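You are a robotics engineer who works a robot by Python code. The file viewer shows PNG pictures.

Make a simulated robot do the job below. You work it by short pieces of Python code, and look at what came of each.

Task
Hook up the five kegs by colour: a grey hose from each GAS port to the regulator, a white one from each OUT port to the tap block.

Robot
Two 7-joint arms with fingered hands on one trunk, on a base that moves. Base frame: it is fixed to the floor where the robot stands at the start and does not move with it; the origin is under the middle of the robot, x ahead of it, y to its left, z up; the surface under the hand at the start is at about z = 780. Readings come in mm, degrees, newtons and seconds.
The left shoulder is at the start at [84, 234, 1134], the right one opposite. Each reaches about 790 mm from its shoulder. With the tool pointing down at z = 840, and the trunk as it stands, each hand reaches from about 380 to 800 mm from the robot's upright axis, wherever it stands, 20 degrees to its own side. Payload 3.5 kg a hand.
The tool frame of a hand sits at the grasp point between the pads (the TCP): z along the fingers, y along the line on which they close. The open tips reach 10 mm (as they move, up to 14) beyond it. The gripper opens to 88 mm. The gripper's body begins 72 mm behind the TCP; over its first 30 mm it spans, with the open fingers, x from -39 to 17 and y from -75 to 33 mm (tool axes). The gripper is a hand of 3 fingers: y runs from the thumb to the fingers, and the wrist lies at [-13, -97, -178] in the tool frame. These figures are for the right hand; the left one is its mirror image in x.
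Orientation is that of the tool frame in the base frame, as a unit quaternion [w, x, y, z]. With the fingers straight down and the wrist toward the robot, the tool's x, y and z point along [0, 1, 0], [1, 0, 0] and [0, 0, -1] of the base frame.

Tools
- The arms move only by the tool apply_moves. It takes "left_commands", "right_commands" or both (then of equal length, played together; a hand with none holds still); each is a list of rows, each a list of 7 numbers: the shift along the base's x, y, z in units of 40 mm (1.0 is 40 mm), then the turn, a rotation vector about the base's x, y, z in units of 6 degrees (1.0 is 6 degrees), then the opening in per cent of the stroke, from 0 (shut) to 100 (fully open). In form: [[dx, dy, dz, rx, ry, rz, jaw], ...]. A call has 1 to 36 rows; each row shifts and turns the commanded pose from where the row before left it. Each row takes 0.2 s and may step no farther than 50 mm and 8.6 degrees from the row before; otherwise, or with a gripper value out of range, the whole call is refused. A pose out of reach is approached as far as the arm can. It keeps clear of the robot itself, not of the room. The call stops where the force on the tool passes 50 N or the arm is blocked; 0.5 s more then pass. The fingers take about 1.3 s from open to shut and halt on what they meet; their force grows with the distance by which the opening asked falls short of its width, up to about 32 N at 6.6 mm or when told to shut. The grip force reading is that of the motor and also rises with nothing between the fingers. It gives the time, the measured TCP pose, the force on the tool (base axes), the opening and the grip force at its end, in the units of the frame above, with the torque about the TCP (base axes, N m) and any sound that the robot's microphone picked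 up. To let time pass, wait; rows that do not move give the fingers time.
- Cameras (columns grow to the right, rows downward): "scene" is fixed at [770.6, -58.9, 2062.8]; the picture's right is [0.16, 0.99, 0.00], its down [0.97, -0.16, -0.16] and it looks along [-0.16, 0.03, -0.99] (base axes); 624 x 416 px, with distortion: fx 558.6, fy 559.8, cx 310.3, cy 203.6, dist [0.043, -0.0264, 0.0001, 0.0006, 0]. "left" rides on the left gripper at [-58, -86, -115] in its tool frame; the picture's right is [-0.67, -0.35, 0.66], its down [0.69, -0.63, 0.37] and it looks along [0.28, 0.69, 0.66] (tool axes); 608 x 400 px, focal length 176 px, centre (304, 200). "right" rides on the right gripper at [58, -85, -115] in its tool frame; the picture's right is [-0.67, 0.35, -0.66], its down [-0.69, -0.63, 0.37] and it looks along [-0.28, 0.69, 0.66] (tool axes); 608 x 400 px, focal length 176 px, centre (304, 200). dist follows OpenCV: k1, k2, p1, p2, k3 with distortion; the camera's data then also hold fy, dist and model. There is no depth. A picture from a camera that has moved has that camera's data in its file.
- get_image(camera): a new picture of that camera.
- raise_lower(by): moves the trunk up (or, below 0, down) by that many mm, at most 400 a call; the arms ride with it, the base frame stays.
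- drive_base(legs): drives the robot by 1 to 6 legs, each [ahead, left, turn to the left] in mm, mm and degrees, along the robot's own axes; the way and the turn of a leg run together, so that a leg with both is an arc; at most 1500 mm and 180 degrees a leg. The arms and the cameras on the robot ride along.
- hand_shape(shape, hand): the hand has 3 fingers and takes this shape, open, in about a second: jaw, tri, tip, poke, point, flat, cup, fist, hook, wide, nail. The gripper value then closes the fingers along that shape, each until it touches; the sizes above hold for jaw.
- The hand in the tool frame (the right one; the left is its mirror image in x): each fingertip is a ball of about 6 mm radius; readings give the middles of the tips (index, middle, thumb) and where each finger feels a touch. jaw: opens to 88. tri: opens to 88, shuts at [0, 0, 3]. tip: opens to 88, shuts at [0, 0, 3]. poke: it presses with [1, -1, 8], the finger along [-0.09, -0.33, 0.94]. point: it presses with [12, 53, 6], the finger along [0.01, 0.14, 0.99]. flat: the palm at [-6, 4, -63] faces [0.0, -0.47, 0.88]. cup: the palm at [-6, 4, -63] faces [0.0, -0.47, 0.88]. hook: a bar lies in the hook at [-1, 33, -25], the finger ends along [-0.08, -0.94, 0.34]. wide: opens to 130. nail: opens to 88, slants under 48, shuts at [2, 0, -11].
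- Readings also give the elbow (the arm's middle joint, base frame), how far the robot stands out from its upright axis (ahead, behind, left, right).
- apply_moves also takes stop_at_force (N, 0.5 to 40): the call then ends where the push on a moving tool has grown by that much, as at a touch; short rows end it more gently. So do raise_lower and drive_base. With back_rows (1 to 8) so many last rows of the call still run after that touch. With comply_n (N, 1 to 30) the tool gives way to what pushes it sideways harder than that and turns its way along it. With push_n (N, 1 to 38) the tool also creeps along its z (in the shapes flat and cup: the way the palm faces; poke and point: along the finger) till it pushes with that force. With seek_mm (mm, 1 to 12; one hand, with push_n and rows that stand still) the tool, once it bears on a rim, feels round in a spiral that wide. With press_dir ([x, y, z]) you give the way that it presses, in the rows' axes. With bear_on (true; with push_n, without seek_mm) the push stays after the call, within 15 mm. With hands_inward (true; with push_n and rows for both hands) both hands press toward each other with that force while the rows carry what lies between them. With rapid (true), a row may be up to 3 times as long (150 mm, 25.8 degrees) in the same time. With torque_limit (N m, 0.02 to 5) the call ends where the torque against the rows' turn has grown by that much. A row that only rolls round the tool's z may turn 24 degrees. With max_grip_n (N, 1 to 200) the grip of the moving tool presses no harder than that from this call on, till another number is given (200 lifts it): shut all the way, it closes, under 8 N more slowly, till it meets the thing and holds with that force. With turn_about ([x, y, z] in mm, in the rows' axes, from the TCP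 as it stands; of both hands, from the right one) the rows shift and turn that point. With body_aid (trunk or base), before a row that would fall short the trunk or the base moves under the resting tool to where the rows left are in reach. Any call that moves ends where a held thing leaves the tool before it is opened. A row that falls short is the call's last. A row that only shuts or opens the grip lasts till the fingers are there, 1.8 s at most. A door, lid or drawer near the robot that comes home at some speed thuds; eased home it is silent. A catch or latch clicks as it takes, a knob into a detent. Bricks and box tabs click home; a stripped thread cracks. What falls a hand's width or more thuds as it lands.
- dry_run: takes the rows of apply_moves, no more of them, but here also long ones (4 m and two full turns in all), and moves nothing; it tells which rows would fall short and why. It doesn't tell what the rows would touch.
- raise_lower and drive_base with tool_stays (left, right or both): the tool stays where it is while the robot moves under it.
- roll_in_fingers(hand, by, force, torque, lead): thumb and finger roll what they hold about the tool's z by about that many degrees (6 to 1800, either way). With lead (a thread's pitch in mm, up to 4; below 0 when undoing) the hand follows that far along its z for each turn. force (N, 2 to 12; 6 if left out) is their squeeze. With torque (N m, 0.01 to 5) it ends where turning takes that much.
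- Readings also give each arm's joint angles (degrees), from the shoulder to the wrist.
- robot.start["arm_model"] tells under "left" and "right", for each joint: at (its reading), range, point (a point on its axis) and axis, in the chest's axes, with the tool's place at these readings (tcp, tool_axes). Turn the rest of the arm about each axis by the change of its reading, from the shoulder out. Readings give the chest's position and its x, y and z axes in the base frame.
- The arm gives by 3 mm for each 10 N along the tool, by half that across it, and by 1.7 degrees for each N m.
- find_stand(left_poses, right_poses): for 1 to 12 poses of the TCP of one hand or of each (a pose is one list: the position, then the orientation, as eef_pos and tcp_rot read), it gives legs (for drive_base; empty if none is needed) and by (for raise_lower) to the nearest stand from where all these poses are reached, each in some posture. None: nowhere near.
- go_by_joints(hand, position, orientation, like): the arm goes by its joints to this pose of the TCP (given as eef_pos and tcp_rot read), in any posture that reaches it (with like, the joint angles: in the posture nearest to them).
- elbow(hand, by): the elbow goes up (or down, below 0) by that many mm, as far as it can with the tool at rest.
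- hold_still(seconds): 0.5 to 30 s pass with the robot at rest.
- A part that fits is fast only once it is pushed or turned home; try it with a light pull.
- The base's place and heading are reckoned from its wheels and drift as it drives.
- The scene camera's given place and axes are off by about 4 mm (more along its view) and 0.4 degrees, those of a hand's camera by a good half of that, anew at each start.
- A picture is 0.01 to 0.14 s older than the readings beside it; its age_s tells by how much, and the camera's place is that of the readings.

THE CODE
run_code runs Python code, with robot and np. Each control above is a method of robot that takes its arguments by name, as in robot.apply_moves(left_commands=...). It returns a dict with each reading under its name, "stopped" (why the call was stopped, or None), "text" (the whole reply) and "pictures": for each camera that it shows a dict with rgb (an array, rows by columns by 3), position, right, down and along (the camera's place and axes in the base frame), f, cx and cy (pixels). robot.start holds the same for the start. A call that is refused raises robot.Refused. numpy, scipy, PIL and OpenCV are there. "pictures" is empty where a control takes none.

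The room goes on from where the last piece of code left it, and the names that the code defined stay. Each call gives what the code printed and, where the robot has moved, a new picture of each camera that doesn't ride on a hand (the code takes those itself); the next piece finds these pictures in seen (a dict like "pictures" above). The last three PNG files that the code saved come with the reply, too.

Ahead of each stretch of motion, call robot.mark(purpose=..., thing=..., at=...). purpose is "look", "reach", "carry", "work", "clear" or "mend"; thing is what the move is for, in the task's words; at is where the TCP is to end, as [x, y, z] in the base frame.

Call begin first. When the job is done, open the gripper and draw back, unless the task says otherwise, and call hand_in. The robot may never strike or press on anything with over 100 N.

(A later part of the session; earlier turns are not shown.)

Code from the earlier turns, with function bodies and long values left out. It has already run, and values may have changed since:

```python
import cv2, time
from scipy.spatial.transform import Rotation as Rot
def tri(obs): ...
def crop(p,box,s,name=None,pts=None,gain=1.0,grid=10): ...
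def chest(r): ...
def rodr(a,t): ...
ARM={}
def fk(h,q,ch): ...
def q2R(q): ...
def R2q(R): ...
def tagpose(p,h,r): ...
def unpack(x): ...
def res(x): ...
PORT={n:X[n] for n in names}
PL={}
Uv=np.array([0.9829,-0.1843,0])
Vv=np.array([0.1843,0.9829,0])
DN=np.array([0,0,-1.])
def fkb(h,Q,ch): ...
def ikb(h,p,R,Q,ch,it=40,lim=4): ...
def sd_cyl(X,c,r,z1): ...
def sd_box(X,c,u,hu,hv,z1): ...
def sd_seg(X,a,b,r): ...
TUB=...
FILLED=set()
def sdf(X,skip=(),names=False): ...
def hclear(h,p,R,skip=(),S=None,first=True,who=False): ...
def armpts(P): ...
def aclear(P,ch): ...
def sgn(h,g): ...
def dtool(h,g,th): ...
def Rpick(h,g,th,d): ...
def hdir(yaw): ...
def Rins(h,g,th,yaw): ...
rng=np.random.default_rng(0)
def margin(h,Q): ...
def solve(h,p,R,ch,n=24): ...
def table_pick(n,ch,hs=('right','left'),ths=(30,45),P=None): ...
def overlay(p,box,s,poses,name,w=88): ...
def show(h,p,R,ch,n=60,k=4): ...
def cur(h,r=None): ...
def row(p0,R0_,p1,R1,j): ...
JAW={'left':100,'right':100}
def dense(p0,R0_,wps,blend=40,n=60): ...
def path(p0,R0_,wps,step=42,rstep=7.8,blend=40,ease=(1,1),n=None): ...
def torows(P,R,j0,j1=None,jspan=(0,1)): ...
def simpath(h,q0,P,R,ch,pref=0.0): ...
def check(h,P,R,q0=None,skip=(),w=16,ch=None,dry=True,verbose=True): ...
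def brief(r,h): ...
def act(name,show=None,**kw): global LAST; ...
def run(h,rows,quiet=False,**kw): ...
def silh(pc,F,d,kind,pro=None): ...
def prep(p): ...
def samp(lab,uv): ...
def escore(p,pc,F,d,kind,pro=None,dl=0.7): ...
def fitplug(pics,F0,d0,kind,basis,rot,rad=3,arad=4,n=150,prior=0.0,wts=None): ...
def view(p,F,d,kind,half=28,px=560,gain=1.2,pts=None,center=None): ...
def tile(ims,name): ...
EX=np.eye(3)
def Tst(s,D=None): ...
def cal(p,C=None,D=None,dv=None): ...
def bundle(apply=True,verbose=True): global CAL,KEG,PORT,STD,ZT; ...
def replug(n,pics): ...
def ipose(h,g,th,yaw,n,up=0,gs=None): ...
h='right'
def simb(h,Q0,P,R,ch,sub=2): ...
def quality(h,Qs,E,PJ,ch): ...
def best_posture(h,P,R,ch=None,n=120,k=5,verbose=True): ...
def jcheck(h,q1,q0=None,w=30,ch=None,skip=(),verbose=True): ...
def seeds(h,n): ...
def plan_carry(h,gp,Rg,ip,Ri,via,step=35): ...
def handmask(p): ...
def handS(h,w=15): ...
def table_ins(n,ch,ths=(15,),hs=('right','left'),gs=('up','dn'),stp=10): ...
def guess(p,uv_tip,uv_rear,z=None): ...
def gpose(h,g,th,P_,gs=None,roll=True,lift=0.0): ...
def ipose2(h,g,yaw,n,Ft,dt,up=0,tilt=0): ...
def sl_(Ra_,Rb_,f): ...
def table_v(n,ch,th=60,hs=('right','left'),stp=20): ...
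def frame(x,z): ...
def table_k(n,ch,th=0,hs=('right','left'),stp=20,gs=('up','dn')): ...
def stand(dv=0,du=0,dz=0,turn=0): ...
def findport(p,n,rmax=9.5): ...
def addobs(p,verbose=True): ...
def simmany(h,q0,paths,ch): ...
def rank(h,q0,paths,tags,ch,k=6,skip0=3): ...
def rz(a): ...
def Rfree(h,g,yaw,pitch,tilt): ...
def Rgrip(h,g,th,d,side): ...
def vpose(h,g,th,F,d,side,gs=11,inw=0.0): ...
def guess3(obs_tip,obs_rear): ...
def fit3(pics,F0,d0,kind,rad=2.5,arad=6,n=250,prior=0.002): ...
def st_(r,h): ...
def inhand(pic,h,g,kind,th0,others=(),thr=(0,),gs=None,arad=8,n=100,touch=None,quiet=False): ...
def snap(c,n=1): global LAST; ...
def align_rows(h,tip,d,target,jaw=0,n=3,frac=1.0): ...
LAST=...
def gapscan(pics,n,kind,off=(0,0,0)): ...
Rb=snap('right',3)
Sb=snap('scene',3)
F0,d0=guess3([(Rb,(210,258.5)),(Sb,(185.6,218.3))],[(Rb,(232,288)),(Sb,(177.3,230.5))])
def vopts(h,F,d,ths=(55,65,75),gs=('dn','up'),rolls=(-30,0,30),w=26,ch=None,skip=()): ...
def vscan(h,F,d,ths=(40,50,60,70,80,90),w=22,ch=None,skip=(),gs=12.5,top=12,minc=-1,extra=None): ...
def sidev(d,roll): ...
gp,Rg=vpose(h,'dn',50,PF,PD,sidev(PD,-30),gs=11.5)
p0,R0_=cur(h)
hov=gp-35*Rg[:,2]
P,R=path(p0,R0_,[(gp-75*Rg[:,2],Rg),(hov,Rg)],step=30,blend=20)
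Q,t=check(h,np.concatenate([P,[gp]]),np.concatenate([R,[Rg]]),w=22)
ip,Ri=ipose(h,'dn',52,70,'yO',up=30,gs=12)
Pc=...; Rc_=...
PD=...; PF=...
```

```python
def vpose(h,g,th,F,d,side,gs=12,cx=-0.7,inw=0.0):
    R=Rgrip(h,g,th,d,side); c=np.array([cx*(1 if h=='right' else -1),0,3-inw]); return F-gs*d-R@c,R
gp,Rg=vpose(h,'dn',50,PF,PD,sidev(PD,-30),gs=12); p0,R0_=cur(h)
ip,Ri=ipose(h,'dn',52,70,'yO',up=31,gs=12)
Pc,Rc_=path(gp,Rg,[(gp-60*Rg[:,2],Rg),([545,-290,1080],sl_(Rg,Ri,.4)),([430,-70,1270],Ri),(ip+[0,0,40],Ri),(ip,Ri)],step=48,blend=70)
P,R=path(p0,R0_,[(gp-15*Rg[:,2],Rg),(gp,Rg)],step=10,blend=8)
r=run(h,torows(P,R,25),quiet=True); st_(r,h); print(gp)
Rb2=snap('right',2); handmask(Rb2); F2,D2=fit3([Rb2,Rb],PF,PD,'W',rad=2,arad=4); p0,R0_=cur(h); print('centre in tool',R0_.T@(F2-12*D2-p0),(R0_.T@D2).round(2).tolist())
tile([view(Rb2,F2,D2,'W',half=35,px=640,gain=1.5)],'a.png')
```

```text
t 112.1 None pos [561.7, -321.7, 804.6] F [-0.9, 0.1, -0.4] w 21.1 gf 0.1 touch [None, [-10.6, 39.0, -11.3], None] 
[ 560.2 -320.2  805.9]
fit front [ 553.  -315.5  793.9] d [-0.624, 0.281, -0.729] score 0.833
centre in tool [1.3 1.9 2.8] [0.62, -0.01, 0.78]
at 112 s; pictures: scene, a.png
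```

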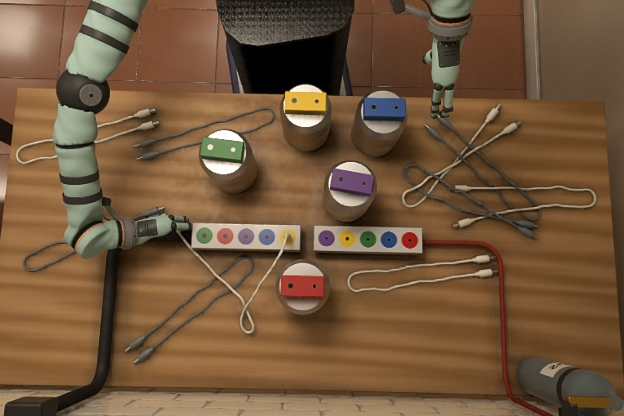

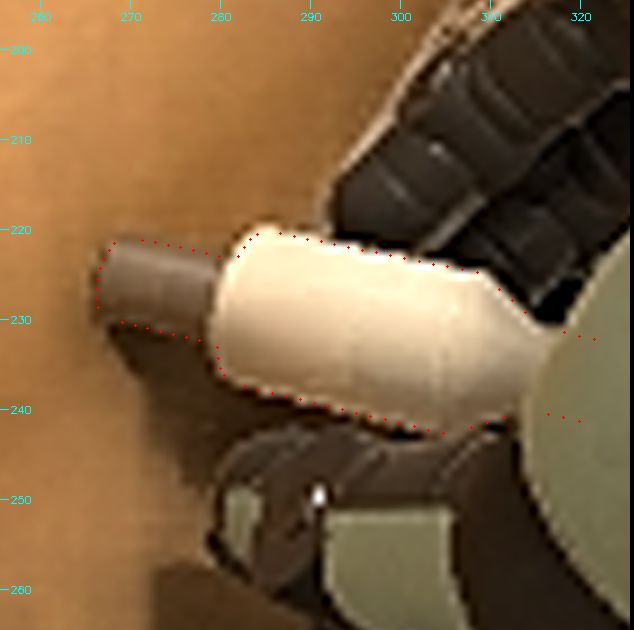

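```python
def handS(h,w=15):
    S=[]
    def seg(a,b,r0,r1,n):
        for t in np.linspace(0,1,n): S.append(list(np.array(a)*(1-t)+np.array(b)*t)+[r0*(1-t)+r1*t])
    y=w/2+5; tb=np.array([6,-24,-62.]); tt=np.array([0,-y,3.]); tm=tb*.3+tt*.7+[0,-5,0]
    seg(tt,tm,6.5,8.5,4); seg(tm,tb,10,15,4)
    for xt,xb in ((5,4),(-9,-14)):
        b=np.array([xb,33,-62.]); t=np.array([xt,y,3.]); m=np.array([xt*.7+xb*.3,25+.55*y,-17]); seg(t,m,6.5,7,4); seg(m,b,7,9,5)
    seg([-6,25,-74],[-10,-35,-100],20,24,4)
    W=np.array([-12.7,-97,-178]); a=np.array([0,.602,.798]); b=np.array([0,.798,-.602])
    for t in np.arange(8)*np.pi/4: S.append(list(W+76*a+19*(np.cos(t)*b+np.sin(t)*np.array([1,0,0])))+[15])
    seg(W+45*a,W,34,44,3)
    seg([18,-56,-122],[58,-88,-119],8,8,3); S.append([60,-89,-119,16])
    S=np.array(S)
    if h=='left': S[:,0]*=-1
    return S
HS={h_:handS(h_) for h_ in ARM}
p0,R0_=cur(h); e=R0_@np.array([1.3,0,0]); g2=p0+e
Pc,Rc_=path(g2,R0_,[(g2-60*Rg[:,2]+[-8,-8,0],R0_),([545,-290,1080],sl_(Rg,Ri,.4)),([430,-70,1270],Ri),(ip+[0,0,40],Ri),(ip,Ri)],step=48,blend=70); rows=torows(Pc,Rc_,0)
run(h,[list(e/40)+[0,0,0,25]],quiet=True)
r=run(h,[[0,0,0,0,0,0,0]],max_grip_n=7,quiet=True); st_(r,h)
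if r.get('right_touch') and all(x is not None for x in r['right_touch']):
    robot.mark(purpose='carry',thing='white hose plug to the OUT port of the yellow keg',at=[float(v) for v in ip])
    r=run(h,rows,quiet=True); st_(r,h)
Rb=snap('right'); Lb=snap('left')
F,d,Ft,dt=inhand(Rb,h,'dn','W',52,others=[Lb],thr=(-12,0,12),gs=12,touch=LAST.get('right_touch')); print(PORT['yO'],findport(Rb,'yO'),findport(Lb,'yO'))
tile([view(Rb,F,d,'W',half=40,px=720,pts=[PORT['yO']],gain=1.3),view(Lb,F,d,'W',half=70,px=720,pts=[PORT['yO']])],'a.png')
```

```text
t 113.9 None pos [559.6, -319.6, 805.2] F [-0.3, 0.3, 0.7] w 10.4 gf 7.7 touch [[4.6, 8.5, 4.6], [-9.3, 6.8, 2.0], [-1.3, -6.9, 3.1]] 
t 118.9 None pos [372.2, -25.0, 1020.8] F [-0.3, 0.9, -0.2] w 8.7 gf 6.8 touch [[2.7, 5.5, 4.4], [-8.2, 6.4, 1.8], [-1.2, -7.6, 2.8]] 
in hand: along 14.2 out 1.5 y 0.1 theta 57.6 side -1.4 score 0.370 | world tip [375.1 -19.5 989. ] tilt 5.8
[373.1 -24.8 973.8] (array([253. , 224.7]), array([ 0.3, -0.8,  0. ]), np.float32(5.3911495)) None
at 119 s; pictures: scene, a.png
```

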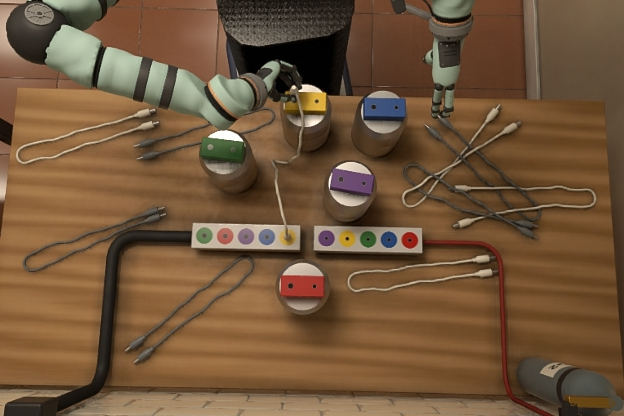

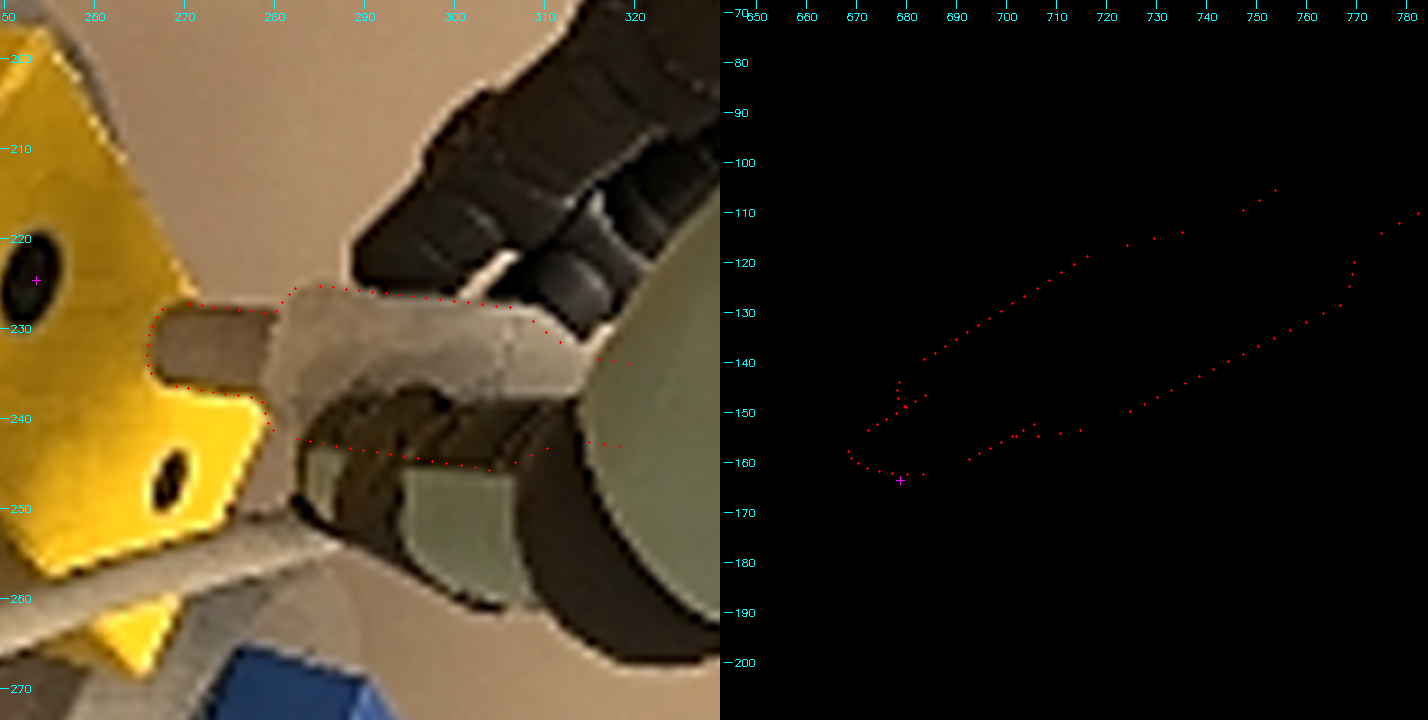

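```python
def enter(h,F,d,port,n,frac=1.0,force=6):
    tip=F+15.5*d; rows=align_rows(h,tip,d,port+[0,0,3.5],frac=frac)
    robot.mark(purpose='work',thing='push the plug into '+DESC[n],at=[float(v) for v in cur(h)[0]+port-tip-[0,0,15]])
    r=run(h,rows,quiet=True); z0=r[h+'_eef_pos'][2]-3.5
    if r['stopped']: st_(r,h); return z0,-9
    r=run(h,[[0,0,-3.5/40,0,0,0,0]]*5,quiet=True,stop_at_force=force); st_(r,h); dep=z0-r[h+'_eef_pos'][2]; print('depth %.1f'%dep); return z0,dep
def push(h,z0,force=21,grip=26,n=7):
    r=run(h,[[0,0,0,0,0,0,0]]+[[0,0,-2.5/40,0,0,0,0]]*n,quiet=True,stop_at_force=force,max_grip_n=grip); st_(r,h); print('depth %.1f'%(z0-r[h+'_eef_pos'][2])); return 'snap' in str(r.get('heard',''))
COL={'g':'green','y':'yellow','b':'blue','p':'purple','r':'red'}
DESC={**{c+'O':'the OUT port of the %s keg'%COL[c] for c in COL},**{c+'G':'the GAS port of the %s keg'%COL[c] for c in COL},**{'T'+c:'the %s port of the tap block'%COL[c] for c in COL},**{'R'+c:'the %s port of the regulator'%COL[c] for c in COL}}
port=PORT['yO']+[0.2,-0.6,0]
z0,dep=enter(h,F,d,port,'yO')
if dep>5: ok=push(h,z0); print(ok)
Rb=snap('right'); tile([crop(Rb,(240,195,335,275),8,gain=1.3)],'a.png')
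```

```text
t 121.8 stopped in row 5 (right hand): the force on the tool changed by as much as was asked; the commanded pose now lies on the row's line, as far along as the tool got pos [372.5, -26.8, 994.3] F [-0.9, 1.3, 2.4] w 8.8 gf 6.8 touch [[2.5, 5.4, 5.0], [-7.6, 8.2, 1.9], [-2.1, -6.9, 2.8]] 
depth 11.0
t 124.1 stopped in row 8 (right hand): the force on the tool changed by as much as was asked; the commanded pose now lies on the row's line, as far along as the tool got pos [372.2, -29.2, 988.2] F [-1.6, 0.3, 4.1] w 7.0 gf 26.1 touch [[3.0, 6.5, 3.2], [-10.0, 7.0, 3.1], [-2.5, -5.8, 1.7]] snap
depth 17.1
True
at 124 s; pictures: scene, a.png
```

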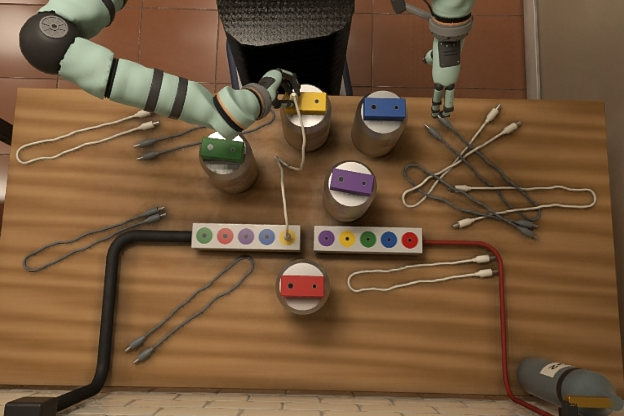

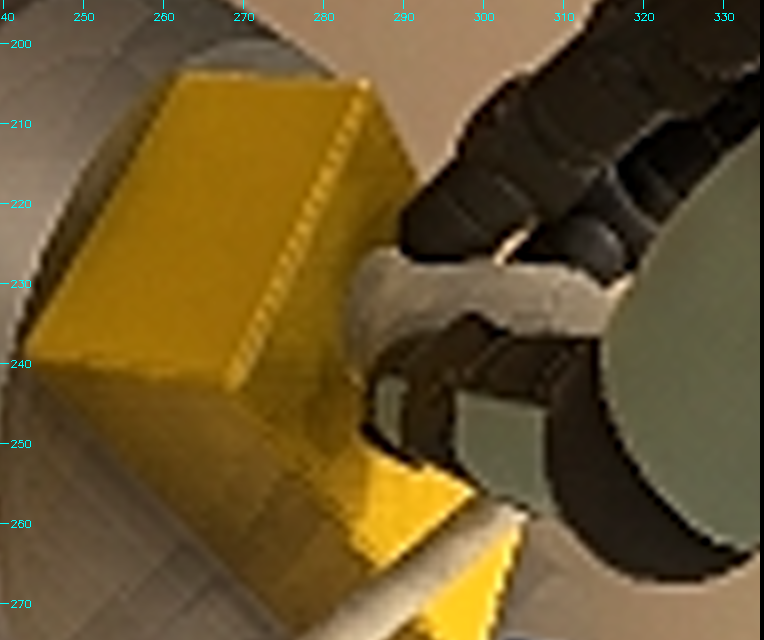

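```python
FILLED.add('yO'); print(LAST['chest position'],LAST['right_joint angles'])
Sb=snap('scene',3)
for n in ('G1a','G1b','W1a','W1b'):
    a=replug(n,[Sb]); print(n,a[0],a[1].round(2).tolist(),a[2])
p0,R0_=cur(h)
Rg=Rpick(h,'up',0,PL['G1a']['d']); gp=PL['G1a']['front']-11*PL['G1a']['d']+[0,0,3]
for dz in (0,60): print(dz); show(h,gp,Rg,stand(0,0,dz),k=5)
hov=gp+[0,0,45]
P,R=path(p0,R0_,[(p0-30*hdir(70)+[0,0,35],R0_),([350,-250,1080],sl_(R0_,Rg,.5)),(hov+[0,0,110],Rg),(hov,Rg)],step=45,blend=40)
Q,t=check(h,np.concatenate([P,[gp],[gp+[-10,130,3]]]),np.concatenate([R,[Rg,Rg]]),skip=('table','yO'),w=30); print(Q[::3].round().astype(int))
```

```text
[24.0, 0.5, 1121.4] [116.1, 61.5, -104.3, 115.5, -34.7, 56.7, 32.9]
G1a [ 353.4 -391.1  788.4] [0.13, -0.99, 0.0] 0.301
G1b [ 385.7 -387.1  788.4] [0.15, -0.99, 0.0] 0.291
W1a [ 275.9 -362.4  788.4] [-0.21, 0.98, 0.0] 0.329
W1b [ 309.8 -357.   788.4] [-0.1, 0.99, -0.0] 0.435
0
   [-19.  58.  10. 130.  64. -67.  37.] score 14 elbow [ -15. -496.  973.]
   [-16.  97. -14. 130.  35. -36.  77.] score 14 elbow [  71. -542. 1140.]
   [ 15.  -9.  51. 132. 152. 133.  85.] score 12 elbow [ 108. -213.  817.]
   [ -21.   71.    5.  130. -151.   55. -164.] score 8 elbow [   3. -525. 1028.]
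   [ -15.   43.   16.  131. -158.   80.  164.] score 6 elbow [ -21. -452.  915.]
60
   [-18.  52.  -0. 121.  55. -60.  30.] score 23 elbow [ -19. -477. 1002.]
   [ -1.  86. -38. 122.  28. -36.  74.] score 22 elbow [  69. -540. 1139.]
   [ -16.   65.   -9.  121. -157.   50. -164.] score 7 elbow [   3. -511. 1050.]
   [ 14. -17.  56. 122. 158. 116.  83.] score 6 elbow [ 108. -174.  888.]
   [ -17.   42.    6.  121. -159.   68.  166.] score 5 elbow [ -27. -444.  968.]
rows 27 hand clear (16.9, 'kegy', [2.0, -26.0, -16.0]) at 0 | sim err 85 margin 2 arm clear 123@26 minJ6 30 end [ 104.   74. -145.  142.   12.  -59.  141.] elbow [ 273. -460. 1196.]
  dry: every row is in reach
[[ 117   64 -104  116  -35   60   32]
 [ 122   82 -108  125  -33   57   44]
 [ 128   99 -114  131  -37   54   64]
 [ 132  115 -113  134  -49   56   89]
 [ 128  126 -109  137  -63   56  113]
 [ 119  132 -107  141  -78   49  139]
 [ 140  140 -129  142 -110   62  164]
 [ 151  145 -143  134 -126   74  170]
 [ 133  145 -145  133 -119   49  170]]
at 124 s; pictures: scene
```

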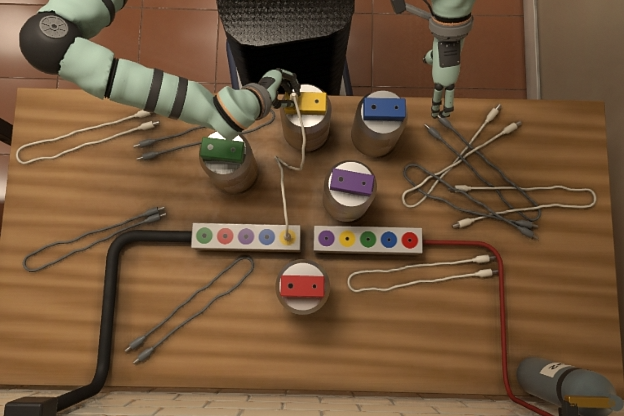

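```python
def pathclear(h,P,R,w=20,skip=(),mask=None):
    S=handS(h,w); S=S[S[:,2]<-12]; X=np.einsum('nij,kj->nki',R,S[:,:3])+P[:,None]; return (sdf(X,skip)-S[:,3]).min(1)
def bodyclear(h,P,R,ch):
    S=HS[h]; X=np.einsum('nij,kj->nki',R,S[:,:3])+P[:,None]; c=(X-ch[0])@ch[1]; q=np.abs(c-np.array([10,0,-80]))-np.array([70,80,260])
    return (np.linalg.norm(np.maximum(q,0),axis=-1)-50-S[:,3]).min(1)
def plan(h,pre,goal,post=(),n=60,step=45,blend=40,minc=25,w=20,skip=(),q0=None,start=None,ch=None,k=3,vias=None,lenw=0.5,zmin=None,extra=None):
    ch=ch or chest(LAST); p0,R0_=start or cur(h); q0=np.array(LAST[h+'_joint angles'] if q0 is None else q0,float); pre=list(pre); goal=list(goal); post=list(post)
    pa,Ra_=pre[-1] if pre else (p0,R0_); pb,Rb_=goal[0]
    qa=simmany(h,q0,[path(p0,R0_,pre)],ch)[0][-1,0] if pre else q0
    Qg,e,_=ikb(h,np.array(pb,float),Rb_,seeds(h,60),ch); Qg=Qg[e<1]
    cands=[[]]+[list(v) for v in (vias or [])]
    if len(Qg):
        sc=np.minimum(margin(h,Qg),25)-0.06*np.abs(Qg-qa).max(1); Qg=Qg[np.argsort(-sc)[:20]]
        for i in range(n):
            qg=Qg[rng.integers(len(Qg))]; fs=[(0.5,),(0.33,0.66)][i%2]; v=[]
            for f in fs:
                x,Rx,_,_=fk(h,qa*(1-f)+qg*f,ch); lin=np.array(pa)*(1-f)+np.array(pb)*f; m=rng.choice([0,0.5,1]); x=x*m+lin*(1-m)+rng.normal(0,12,3)+[0,0,rng.choice([0,0,50,110])]
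                if zmin: x[2]=max(x[2],zmin)
                v.append((x,Rot.from_rotvec(rng.normal(0,.08,3)).as_matrix()@Rx))
            cands.append(v)
    paths=[path(p0,R0_,pre+v+goal,step=step,blend=blend) for v in cands]
    if post:
        Pp,Rp=path(np.array(goal[-1][0],float),goal[-1][1],post,step=50,blend=10); full=[(np.concatenate([P,Pp[1:]]),np.concatenate([R,Rp[1:]])) for P,R in paths]
    else: full=paths
    Qs,E,PJ=simmany(h,q0,full,ch); T,N,_=Qs.shape
    mg=margin(h,Qs.reshape(-1,7)).reshape(T,N); mg[:3]=99; ac=aclear(PJ.reshape(-1,7,3),ch).reshape(T,N); ac[:2]=999; dq=np.abs(np.diff(Qs,axis=0)).max((0,2))
    out=[]
    for i,(P,R) in enumerate(paths):
        c=np.minimum(pathclear(h,P,R,w,skip),bodyclear(h,P,R,ch)); ramp=np.minimum(np.linalg.norm(P-P[0],axis=1)*.3+c[0],np.linalg.norm(P-P[-1],axis=1)*.3+c[-1]); viol=np.max(np.minimum(minc,ramp)-c)
        if extra is not None: viol=max(viol,extra(P,R))
        j6=np.abs(Qs[:,i,5]).min(); me=mg[len(P)-1:,i].min()
        s=min(mg[:,i].min()+8,me,ac[:,i].min()/1.5,24)-5*max(E[:,i].max()-2,0)-2*max(viol,0)-lenw*len(P)-0.25*max(dq[i]-25,0)
        out.append((s,i,mg[:,i].min(),me,ac[:,i].min(),viol,dq[i],j6))
    out.sort(key=lambda x:-x[0])
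    for s,i,m1,me,a,v,d_,j6 in out[:k]: print('  cand',i,'score %.0f rows %d margin %.0f/%.0f arm %.0f viol %.0f dq %.0f j6 %.0f err %.0f'%(s,len(paths[i][0])-1,m1,me,a,v,d_,j6,E[:,i].max()),Qs[len(paths[i][0])-1,i].round().astype(int).tolist())
    i=out[0][1]; plan.q=Qs[len(paths[i][0])-1,i]; plan.qend=Qs[-1,i]; plan.full=full[i]; plan.score=out[0][0]; plan.Q=Qs[:,i]
    return paths[i]
def dry(h,P,R):
    k=max(1,int(np.ceil((len(P)-1)/36))); idx=sorted(set(list(range(0,len(P),k))+[len(P)-1]))
    t=robot.dry_run(**{h+'_commands':torows(P[idx],R[idx],JAW[h])})['text'].split('\n')[0]; print('  dry:',t[:240]); return 'every row' in t
t0=time.time(); p0,R0_=cur(h)
P,R=plan(h,[(p0-30*hdir(70)+[0,0,35],R0_)],[(hov+[0,0,70],Rg),(hov,Rg)],post=[(gp,Rg),(gp+[-12,130,3],Rg),(gp+[30,130,250],Rg)],skip=('yO',),n=100,w=30,minc=40)
print(time.time()-t0); dry(h,*plan.full); print(P[::2].round().astype(int).tolist()); print(plan.Q[::3].round().astype(int))
```

```text
cand 32 score -50 rows 26 margin 0/0 arm 134 viol 0 dq 26 j6 1 err 9 [-25, 129, -14, 134, -4, -27, 134]
  cand 6 score -79 rows 24 margin 0/0 arm 124 viol 15 dq 33 j6 0 err 9 [-17, 122, -18, 134, 10, -26, 116]
  cand 20 score -124 rows 25 margin 0/0 arm 134 viol 36 dq 33 j6 2 err 9 [-17, 122, -18, 134, 10, -26, 115]
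0.8186953067779541
  dry: right hand would fall short: row 16, 17, 18 (row 16: joint 1, 4 at its end (1 is at the shoulder); short by 5.0 mm and 0.0 degrees; another posture of the arm reaches the last pose; with body_aid the robot looks for a place from which the r
[[372, -29, 988], [366, -55, 1032], [380, -54, 1078], [395, -52, 1122], [410, -50, 1166], [425, -59, 1196], [437, -113, 1169], [449, -171, 1138], [461, -229, 1106], [450, -276, 1063], [415, -313, 1008], [381, -349, 953], [353, -379, 885], [352, -380, 836]]
[[ 116   62 -104  116  -35   57   33]
 [ 118   73 -101  117  -27   62   33]
 [ 115   80  -95  118   -9   52   39]
 [ 112   86  -88  122   14   35   44]
 [ 109   99  -89  130   25   20   50]
 [ 109  111  -97  134    9    8   76]
 [  54  122  -50  136  -31   -1  134]
 [  27  134  -42  141  -21   -9  138]
 [  -4  136  -29  138   -8  -20  139]
 [ -36  126   -4  131   -3  -29  132]
 [ -66  142   27  138   12  -56  145]
 [ -66  122   59  144   58  -59  102]
 [ -56  114   80  140   98  -73   84]
 [ -55  114   82  139  103  -75   83]
 [ -55  114   82  139  103  -75   83]
 [ -55  114   82  139  103  -75   83]]
at 124 s; pictures: scene
```

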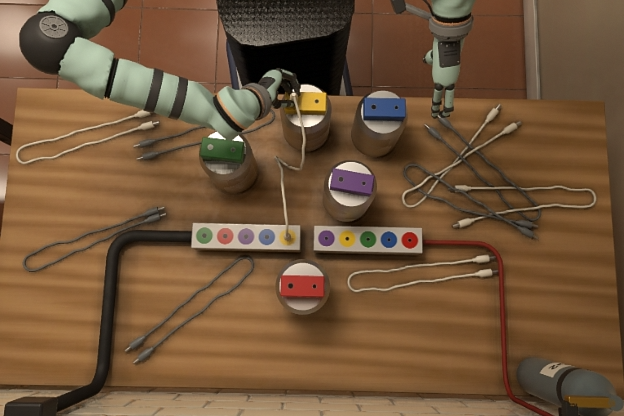

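```python
crop(Sb,(10,185,200,285),8,'a.png',gain=1.1)
for n,a_,b_ in (('G2a',(164,207),(143.5,214)),('G2b',(165.5,213.8),(144.5,221))):
    F0,d0=guess(Sb,a_,b_); PL[n]=dict(front=F0,d=d0); a=replug(n,[Sb]); print(n,a[0],a[1].round(2).tolist(),a[2])
```

```text
G2a [ 514.2 -370.2  788.4] [-0.21, 0.98, 0.0] 0.326
G2b [ 529.7 -367.7  788.4] [-0.22, 0.98, 0.0] 0.32
at 124 s; pictures: a.png
```

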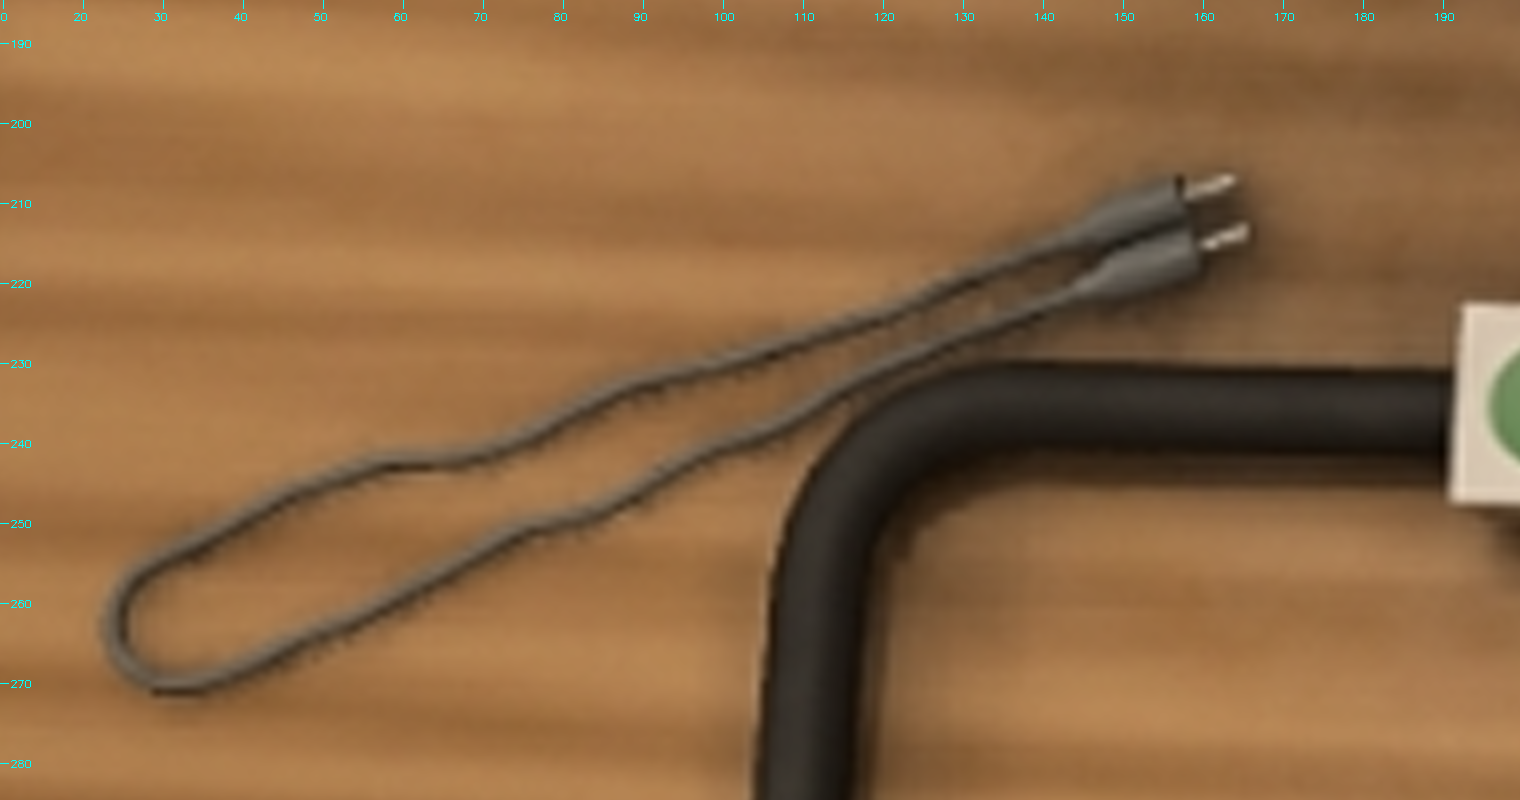

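```python
p0,R0_=cur(h); tgt=p0-30*hdir(70)+[0,0,45]
robot.mark(purpose='clear',thing='white plug in the OUT port of the yellow keg',at=[float(v) for v in tgt+[0,0,100]])
r=run(h,[[0,0,0,0,0,0,35]],quiet=True)
P,R=path(p0,R0_,[(p0-22*hdir(70)+[0,0,12],R0_),(tgt,R0_)],step=20,blend=10); r=run(h,torows(P,R,35),quiet=True)
r=act('raise_lower',by=100); print(r['chest position'],r['chest axes'],r['left_eef_pos'],r['right_eef_pos'],r['right_joint angles'],r['stopped'])
Rg=Rpick(h,'up',0,PL['G1a']['d']); gp=PL['G1a']['front']-11*PL['G1a']['d']+[0,0,3]; hov=gp+[0,0,45]
P,R=plan(h,[],[(hov+[0,0,70],Rg),(hov,Rg)],post=[(gp,Rg),(gp+[-12,130,3],Rg),(gp+[60,100,200],Rg)],n=200,w=30,minc=40)
dry(h,*plan.full); print(P[::2].round().astype(int).tolist()); print(plan.Q[::3].round().astype(int))
```

```text
[-6.9, 0.4, 1223.8] [[0.9977, 0.0, -0.0681], [0.0, 1.0, -0.0003], [0.0681, 0.0003, 0.9977]] [447.8, 210.2, 1236.9] [362.2, -57.5, 1129.3] [93.1, 63.9, -77.9, 110.6, -54.6, 75.7, 40.6] None
  cand 178 score -0 rows 23 margin 12/12 arm 132 viol -8 dq 15 j6 2 err 0 [-3, 79, -30, 118, 41, -40, 60]
  cand 179 score -0 rows 23 margin 12/12 arm 132 viol -10 dq 14 j6 2 err 0 [-3, 79, -30, 118, 41, -40, 60]
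  cand 30 score -0 rows 23 margin 12/12 arm 132 viol -22 dq 24 j6 2 err 0 [-3, 80, -31, 118, 40, -40, 61]
  dry: every row is in reach
[[362, -58, 1129], [367, -76, 1117], [374, -106, 1097], [380, -136, 1077], [376, -171, 1048], [369, -207, 1018], [362, -243, 987], [356, -277, 960], [355, -307, 944], [353, -337, 929], [352, -366, 913], [352, -380, 852]]
[[ 93  64 -78 111 -55  76  41]
 [ 86  72 -78 114 -49  66  48]
 [ 76  82 -78 118 -41  51  57]
 [ 64  93 -79 124 -29  35  61]
 [ 48  99 -76 127  -7  20  54]
 [ 22 101 -56 128  28   5  37]
 [ -6  97 -25 128  41 -18  48]
 [ -5  88 -25 125  46 -41  63]
 [ -3  76 -31 116  39 -40  58]
 [  0  57 -35 121  30 -61  66]
 [ 11  64 -28 132  53 -79  72]
 [ 22  72 -22 132  73 -86  73]
 [ 22  72 -22 132  73 -86  73]
 [ 22  72 -22 132  73 -86  73]
 [ 22  72 -22 132  73 -86  73]]
at 129 s; pictures: scene
```

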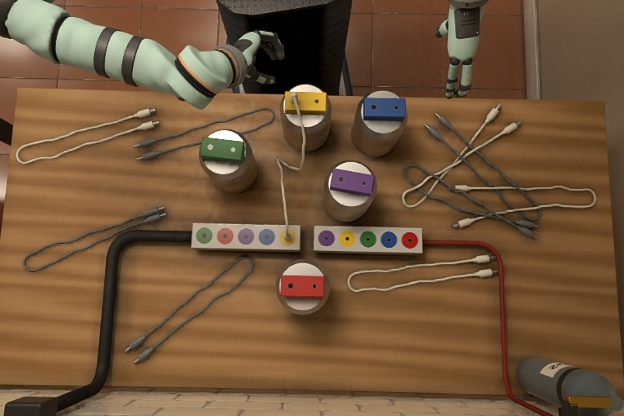

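```python
def stand(dv=0,du=0,dz=0,turn=0):
    x=np.polyval(np.polyfit([103,0,-40.1,-72.6],[-6.9,26.5,40.2,54.0],2),dz); pit=np.polyval(np.polyfit([103,0,-40.1,-72.6],[3.9,10,13,15.7],2),dz)
    c=np.array([x,0,1120.9+dz]); Rc=Rot.from_euler('y',pit,degrees=True).as_matrix()
    Rz=Rot.from_euler('z',turn,degrees=True).as_matrix(); o=np.array([-5.1,2.4,0])
    return (Rz@(c-o)+o+dv*Vv+du*Uv,Rz@Rc)
robot.mark(purpose='reach',thing='grey hose for the purple keg',at=[float(v) for v in gp])
r=act('hand_shape',shape='nail',hand='right'); print(r['right_fingertips'])
r=run(h,torows(P,R,100,28,(0.1,0.8))); print(r['right_fingertips'])
Rb=snap('right',2); handmask(Rb); Sb=snap('scene',2)
a=fitplug([Rb],PL['G1a']['front'],PL['G1a']['d'],'G',EX[:2],EX[2]); b=fitplug([Rb],PL['G1b']['front'],PL['G1b']['d'],'G',EX[:2],EX[2]); print(a,b)
tile([view(Rb,a[0],a[1],'G',half=60,px=720,gain=1.4),crop(Sb,(80,60,200,180),6)],'a.png')
```

```text
[[1.4, 48.6, 2.4], [-8.4, -2.8, -35.8], [-0.7, -50.1, 1.1]]
right t 135.1 stopped None pos [353.3, -379.6, 836.7] F [-0.2, 1.3, -0.2] T [0.0, 0.0, 0.05] w 24.5 gf 0.0 
   q [-5.0, 78.2, -27.4, 118.6, 41.9, -41.3, 58.1] elbow [35.0, -533.9, 1148.2]
   right joints allow a turn about the tool's z of : [150.0, -20.0]
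[[1.7, 17.7, -9.1], [-7.0, -3.1, -41.1], [1.1, -19.0, -10.5]]
(array([ 354.7, -390.2,  788.4]), array([ 0.2, -1. ,  0. ]), np.float64(0.297), array([0.9, 0.8, 2.5])) (array([ 385.6, -388.4,  788.4]), array([ 0.1, -1. ,  0. ]), np.float64(0.335), array([ 0.2, -1.3, -2. ]))
at 135 s; pictures: scene, a.png
```

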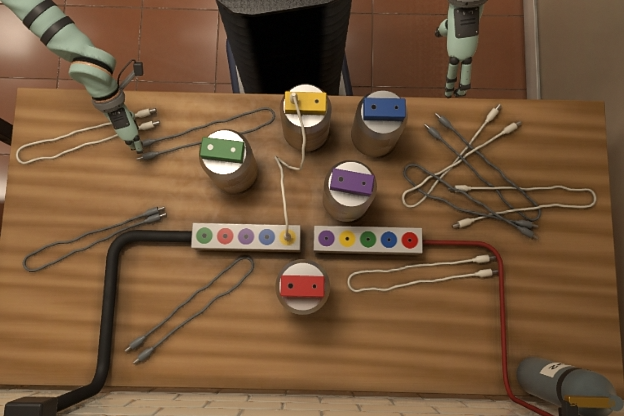

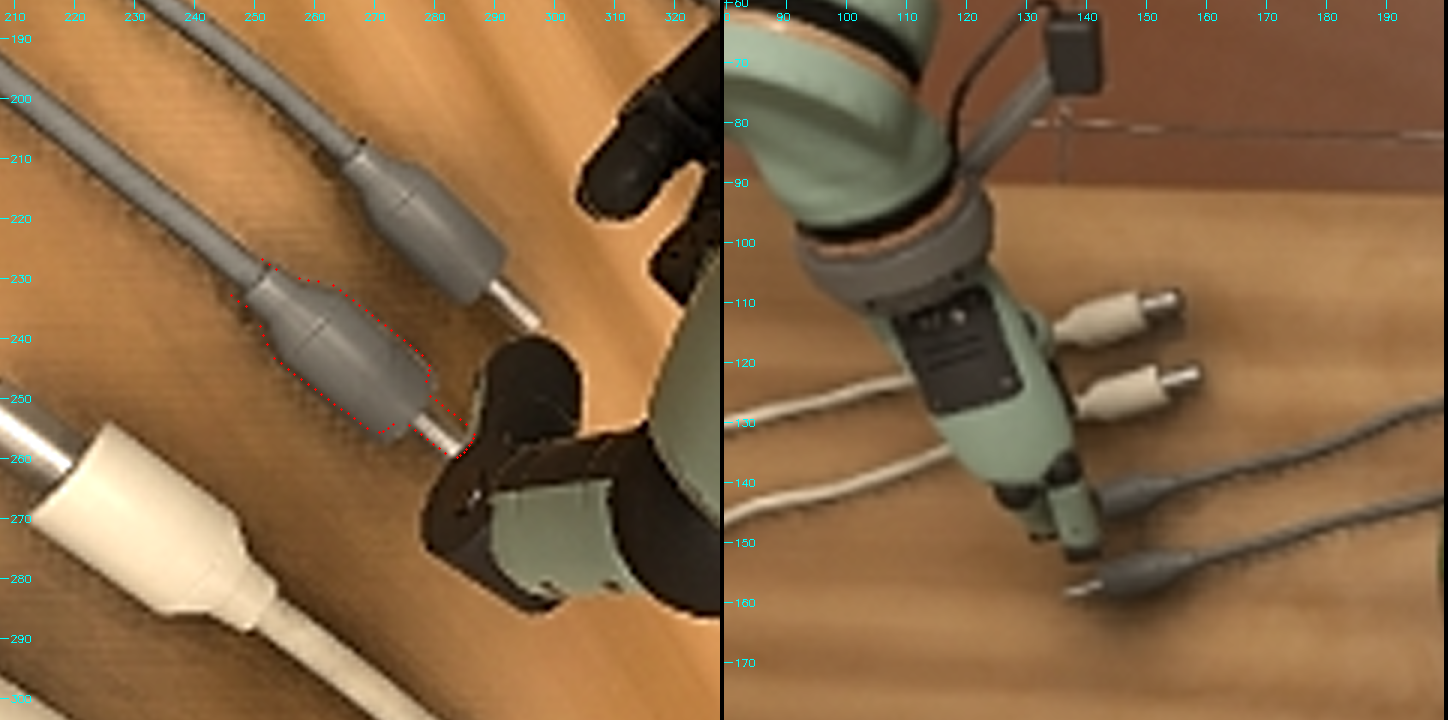

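```python
PL['G1a']=dict(front=a[0],d=b[1]); p0,R0_=cur(h)
gp=a[0]-13*b[1]-R0_@np.array([1.5,-0.6,0]); gp[2]=792; 
P,R=path(p0,R0_,[(gp+[0,0,15],R0_),(gp,R0_)],step=18,blend=8); r=run(h,torows(P,R,28),quiet=True); st_(r,h)
if np.linalg.norm(r['right_force'])<3:
    r=run(h,[[0,0,-3/40,0,0,0,28]]*7,quiet=True,stop_at_force=4); st_(r,h); print(r['right_fingertips'])
Rb=snap('right',2); Sb=snap('scene',2)
tile([view(Rb,a[0],b[1],'G',half=60,px=720,gain=1.6),crop(Sb,(100,100,190,180),8)],'a.png')
```

```text
t 136.0 None pos [353.2, -379.3, 792.6] F [-0.3, -0.1, -0.5] w 24.5 gf 0.0 touch None 
t 137.3 stopped in row 4 (right hand): the force on the tool changed by as much as was asked; the commanded pose now lies on the row's line, as far along as the tool got pos [351.8, -378.5, 786.6] F [0.6, 0.4, 0.7] w 24.3 gf 0.2 touch [[0.9, 31.0, -8.9], None, None] 
[[1.7, 17.7, -9.1], [-7.0, -3.1, -41.1], [1.1, -19.0, -10.5]]
at 138 s; pictures: scene, a.png
```

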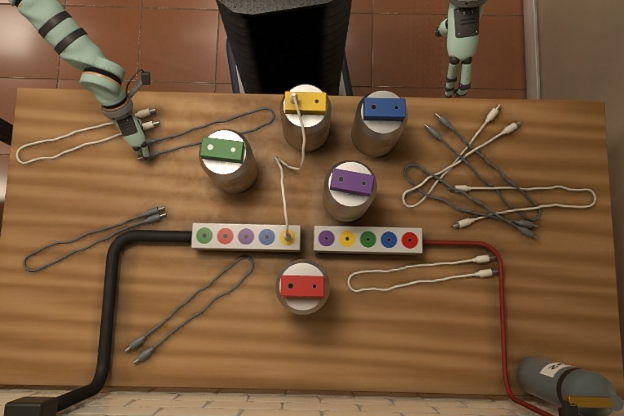

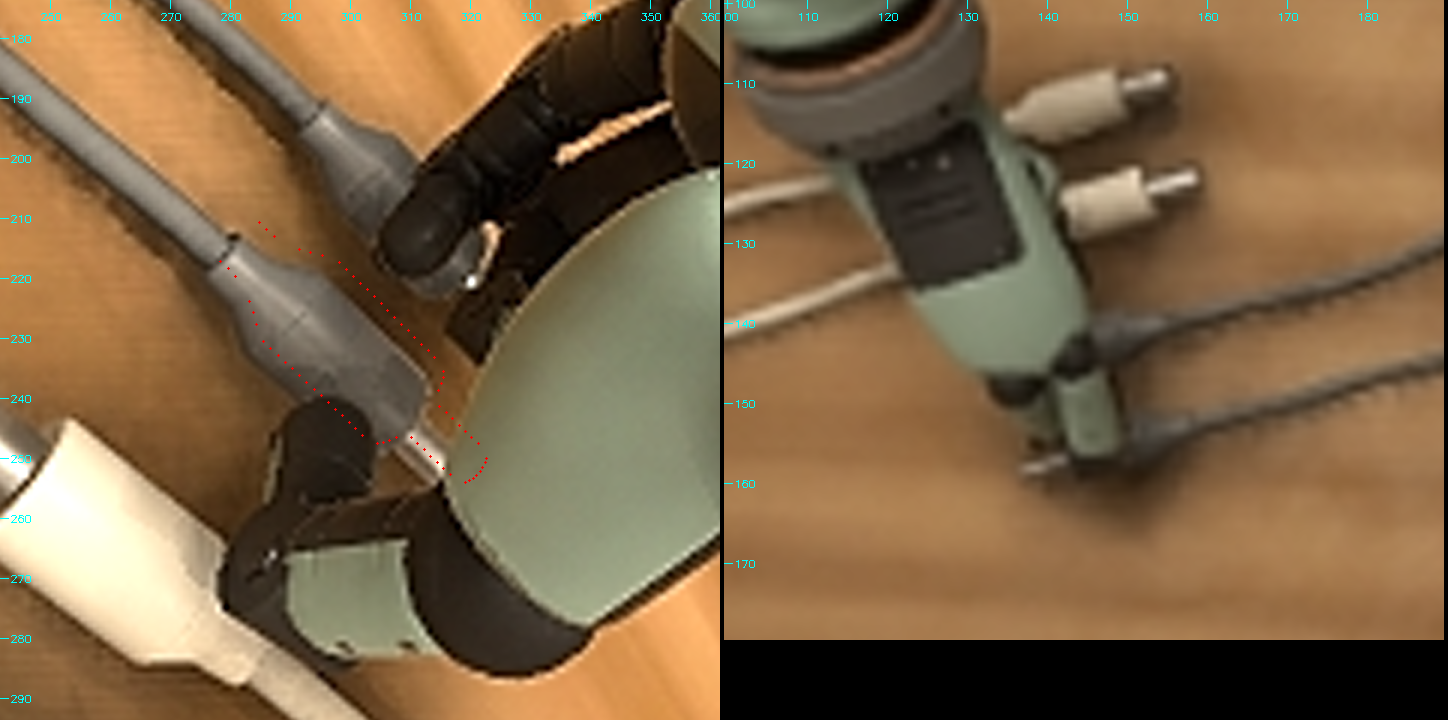

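```python
import inspect, time
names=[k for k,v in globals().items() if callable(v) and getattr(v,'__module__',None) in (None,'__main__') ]
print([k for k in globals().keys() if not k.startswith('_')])
ps=robot.get_image(camera='scene')['pictures']['scene']
pr=robot.get_image(camera='right')['pictures']['right']
pl=robot.get_image(camera='left')['pictures']['left']
from PIL import Image
Image.fromarray(ps['rgb']).resize((1248,832),Image.LANCZOS).save('s.png')
Image.fromarray(pr['rgb']).resize((1216,800),Image.LANCZOS).save('r.png')
Image.fromarray(pl['rgb']).resize((1216,800),Image.LANCZOS).save('l.png')
```

```text
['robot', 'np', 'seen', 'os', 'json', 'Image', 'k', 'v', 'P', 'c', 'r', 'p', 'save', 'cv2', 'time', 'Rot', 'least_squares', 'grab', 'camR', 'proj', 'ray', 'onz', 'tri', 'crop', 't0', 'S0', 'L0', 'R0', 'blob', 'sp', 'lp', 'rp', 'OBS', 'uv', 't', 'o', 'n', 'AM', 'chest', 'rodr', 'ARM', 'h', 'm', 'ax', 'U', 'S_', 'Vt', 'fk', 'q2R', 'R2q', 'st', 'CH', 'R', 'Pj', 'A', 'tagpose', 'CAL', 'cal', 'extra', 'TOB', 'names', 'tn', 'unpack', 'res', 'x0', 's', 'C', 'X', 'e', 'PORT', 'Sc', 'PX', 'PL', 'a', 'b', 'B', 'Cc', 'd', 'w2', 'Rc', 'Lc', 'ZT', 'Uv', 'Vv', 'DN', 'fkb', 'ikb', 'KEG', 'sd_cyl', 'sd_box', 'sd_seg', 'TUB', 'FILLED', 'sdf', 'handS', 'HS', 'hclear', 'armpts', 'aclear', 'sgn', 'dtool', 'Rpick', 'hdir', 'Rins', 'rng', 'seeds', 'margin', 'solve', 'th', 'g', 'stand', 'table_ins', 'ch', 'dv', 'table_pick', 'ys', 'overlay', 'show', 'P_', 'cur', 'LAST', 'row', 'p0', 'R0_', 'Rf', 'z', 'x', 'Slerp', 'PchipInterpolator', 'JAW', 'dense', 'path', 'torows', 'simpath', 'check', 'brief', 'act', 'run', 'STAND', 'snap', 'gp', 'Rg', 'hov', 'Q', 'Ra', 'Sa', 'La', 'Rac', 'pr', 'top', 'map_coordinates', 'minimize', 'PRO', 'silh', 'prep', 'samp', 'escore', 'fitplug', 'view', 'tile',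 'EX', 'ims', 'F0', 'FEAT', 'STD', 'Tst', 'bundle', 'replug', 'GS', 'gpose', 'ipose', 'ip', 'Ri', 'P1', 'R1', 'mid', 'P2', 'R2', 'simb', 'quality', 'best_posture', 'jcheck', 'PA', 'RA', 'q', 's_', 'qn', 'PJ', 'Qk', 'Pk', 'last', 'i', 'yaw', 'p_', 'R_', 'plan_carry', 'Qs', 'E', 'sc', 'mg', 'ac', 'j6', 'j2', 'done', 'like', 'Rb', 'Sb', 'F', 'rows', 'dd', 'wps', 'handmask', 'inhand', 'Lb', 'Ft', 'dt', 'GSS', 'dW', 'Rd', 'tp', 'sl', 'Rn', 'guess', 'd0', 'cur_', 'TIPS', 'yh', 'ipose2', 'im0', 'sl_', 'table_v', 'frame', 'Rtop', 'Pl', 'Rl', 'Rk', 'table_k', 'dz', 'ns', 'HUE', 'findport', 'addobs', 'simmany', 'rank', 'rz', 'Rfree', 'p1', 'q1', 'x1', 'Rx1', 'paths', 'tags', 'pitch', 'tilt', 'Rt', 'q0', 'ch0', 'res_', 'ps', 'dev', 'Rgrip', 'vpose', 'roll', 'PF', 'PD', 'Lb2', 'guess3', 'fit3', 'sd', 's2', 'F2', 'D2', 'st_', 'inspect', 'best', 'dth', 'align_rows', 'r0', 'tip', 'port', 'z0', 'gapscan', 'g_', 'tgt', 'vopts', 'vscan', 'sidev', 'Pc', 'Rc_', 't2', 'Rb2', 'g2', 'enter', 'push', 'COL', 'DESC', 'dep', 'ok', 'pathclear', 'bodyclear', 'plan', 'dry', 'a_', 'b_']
at 138 s; pictures: s.png, r.png, l.png
```

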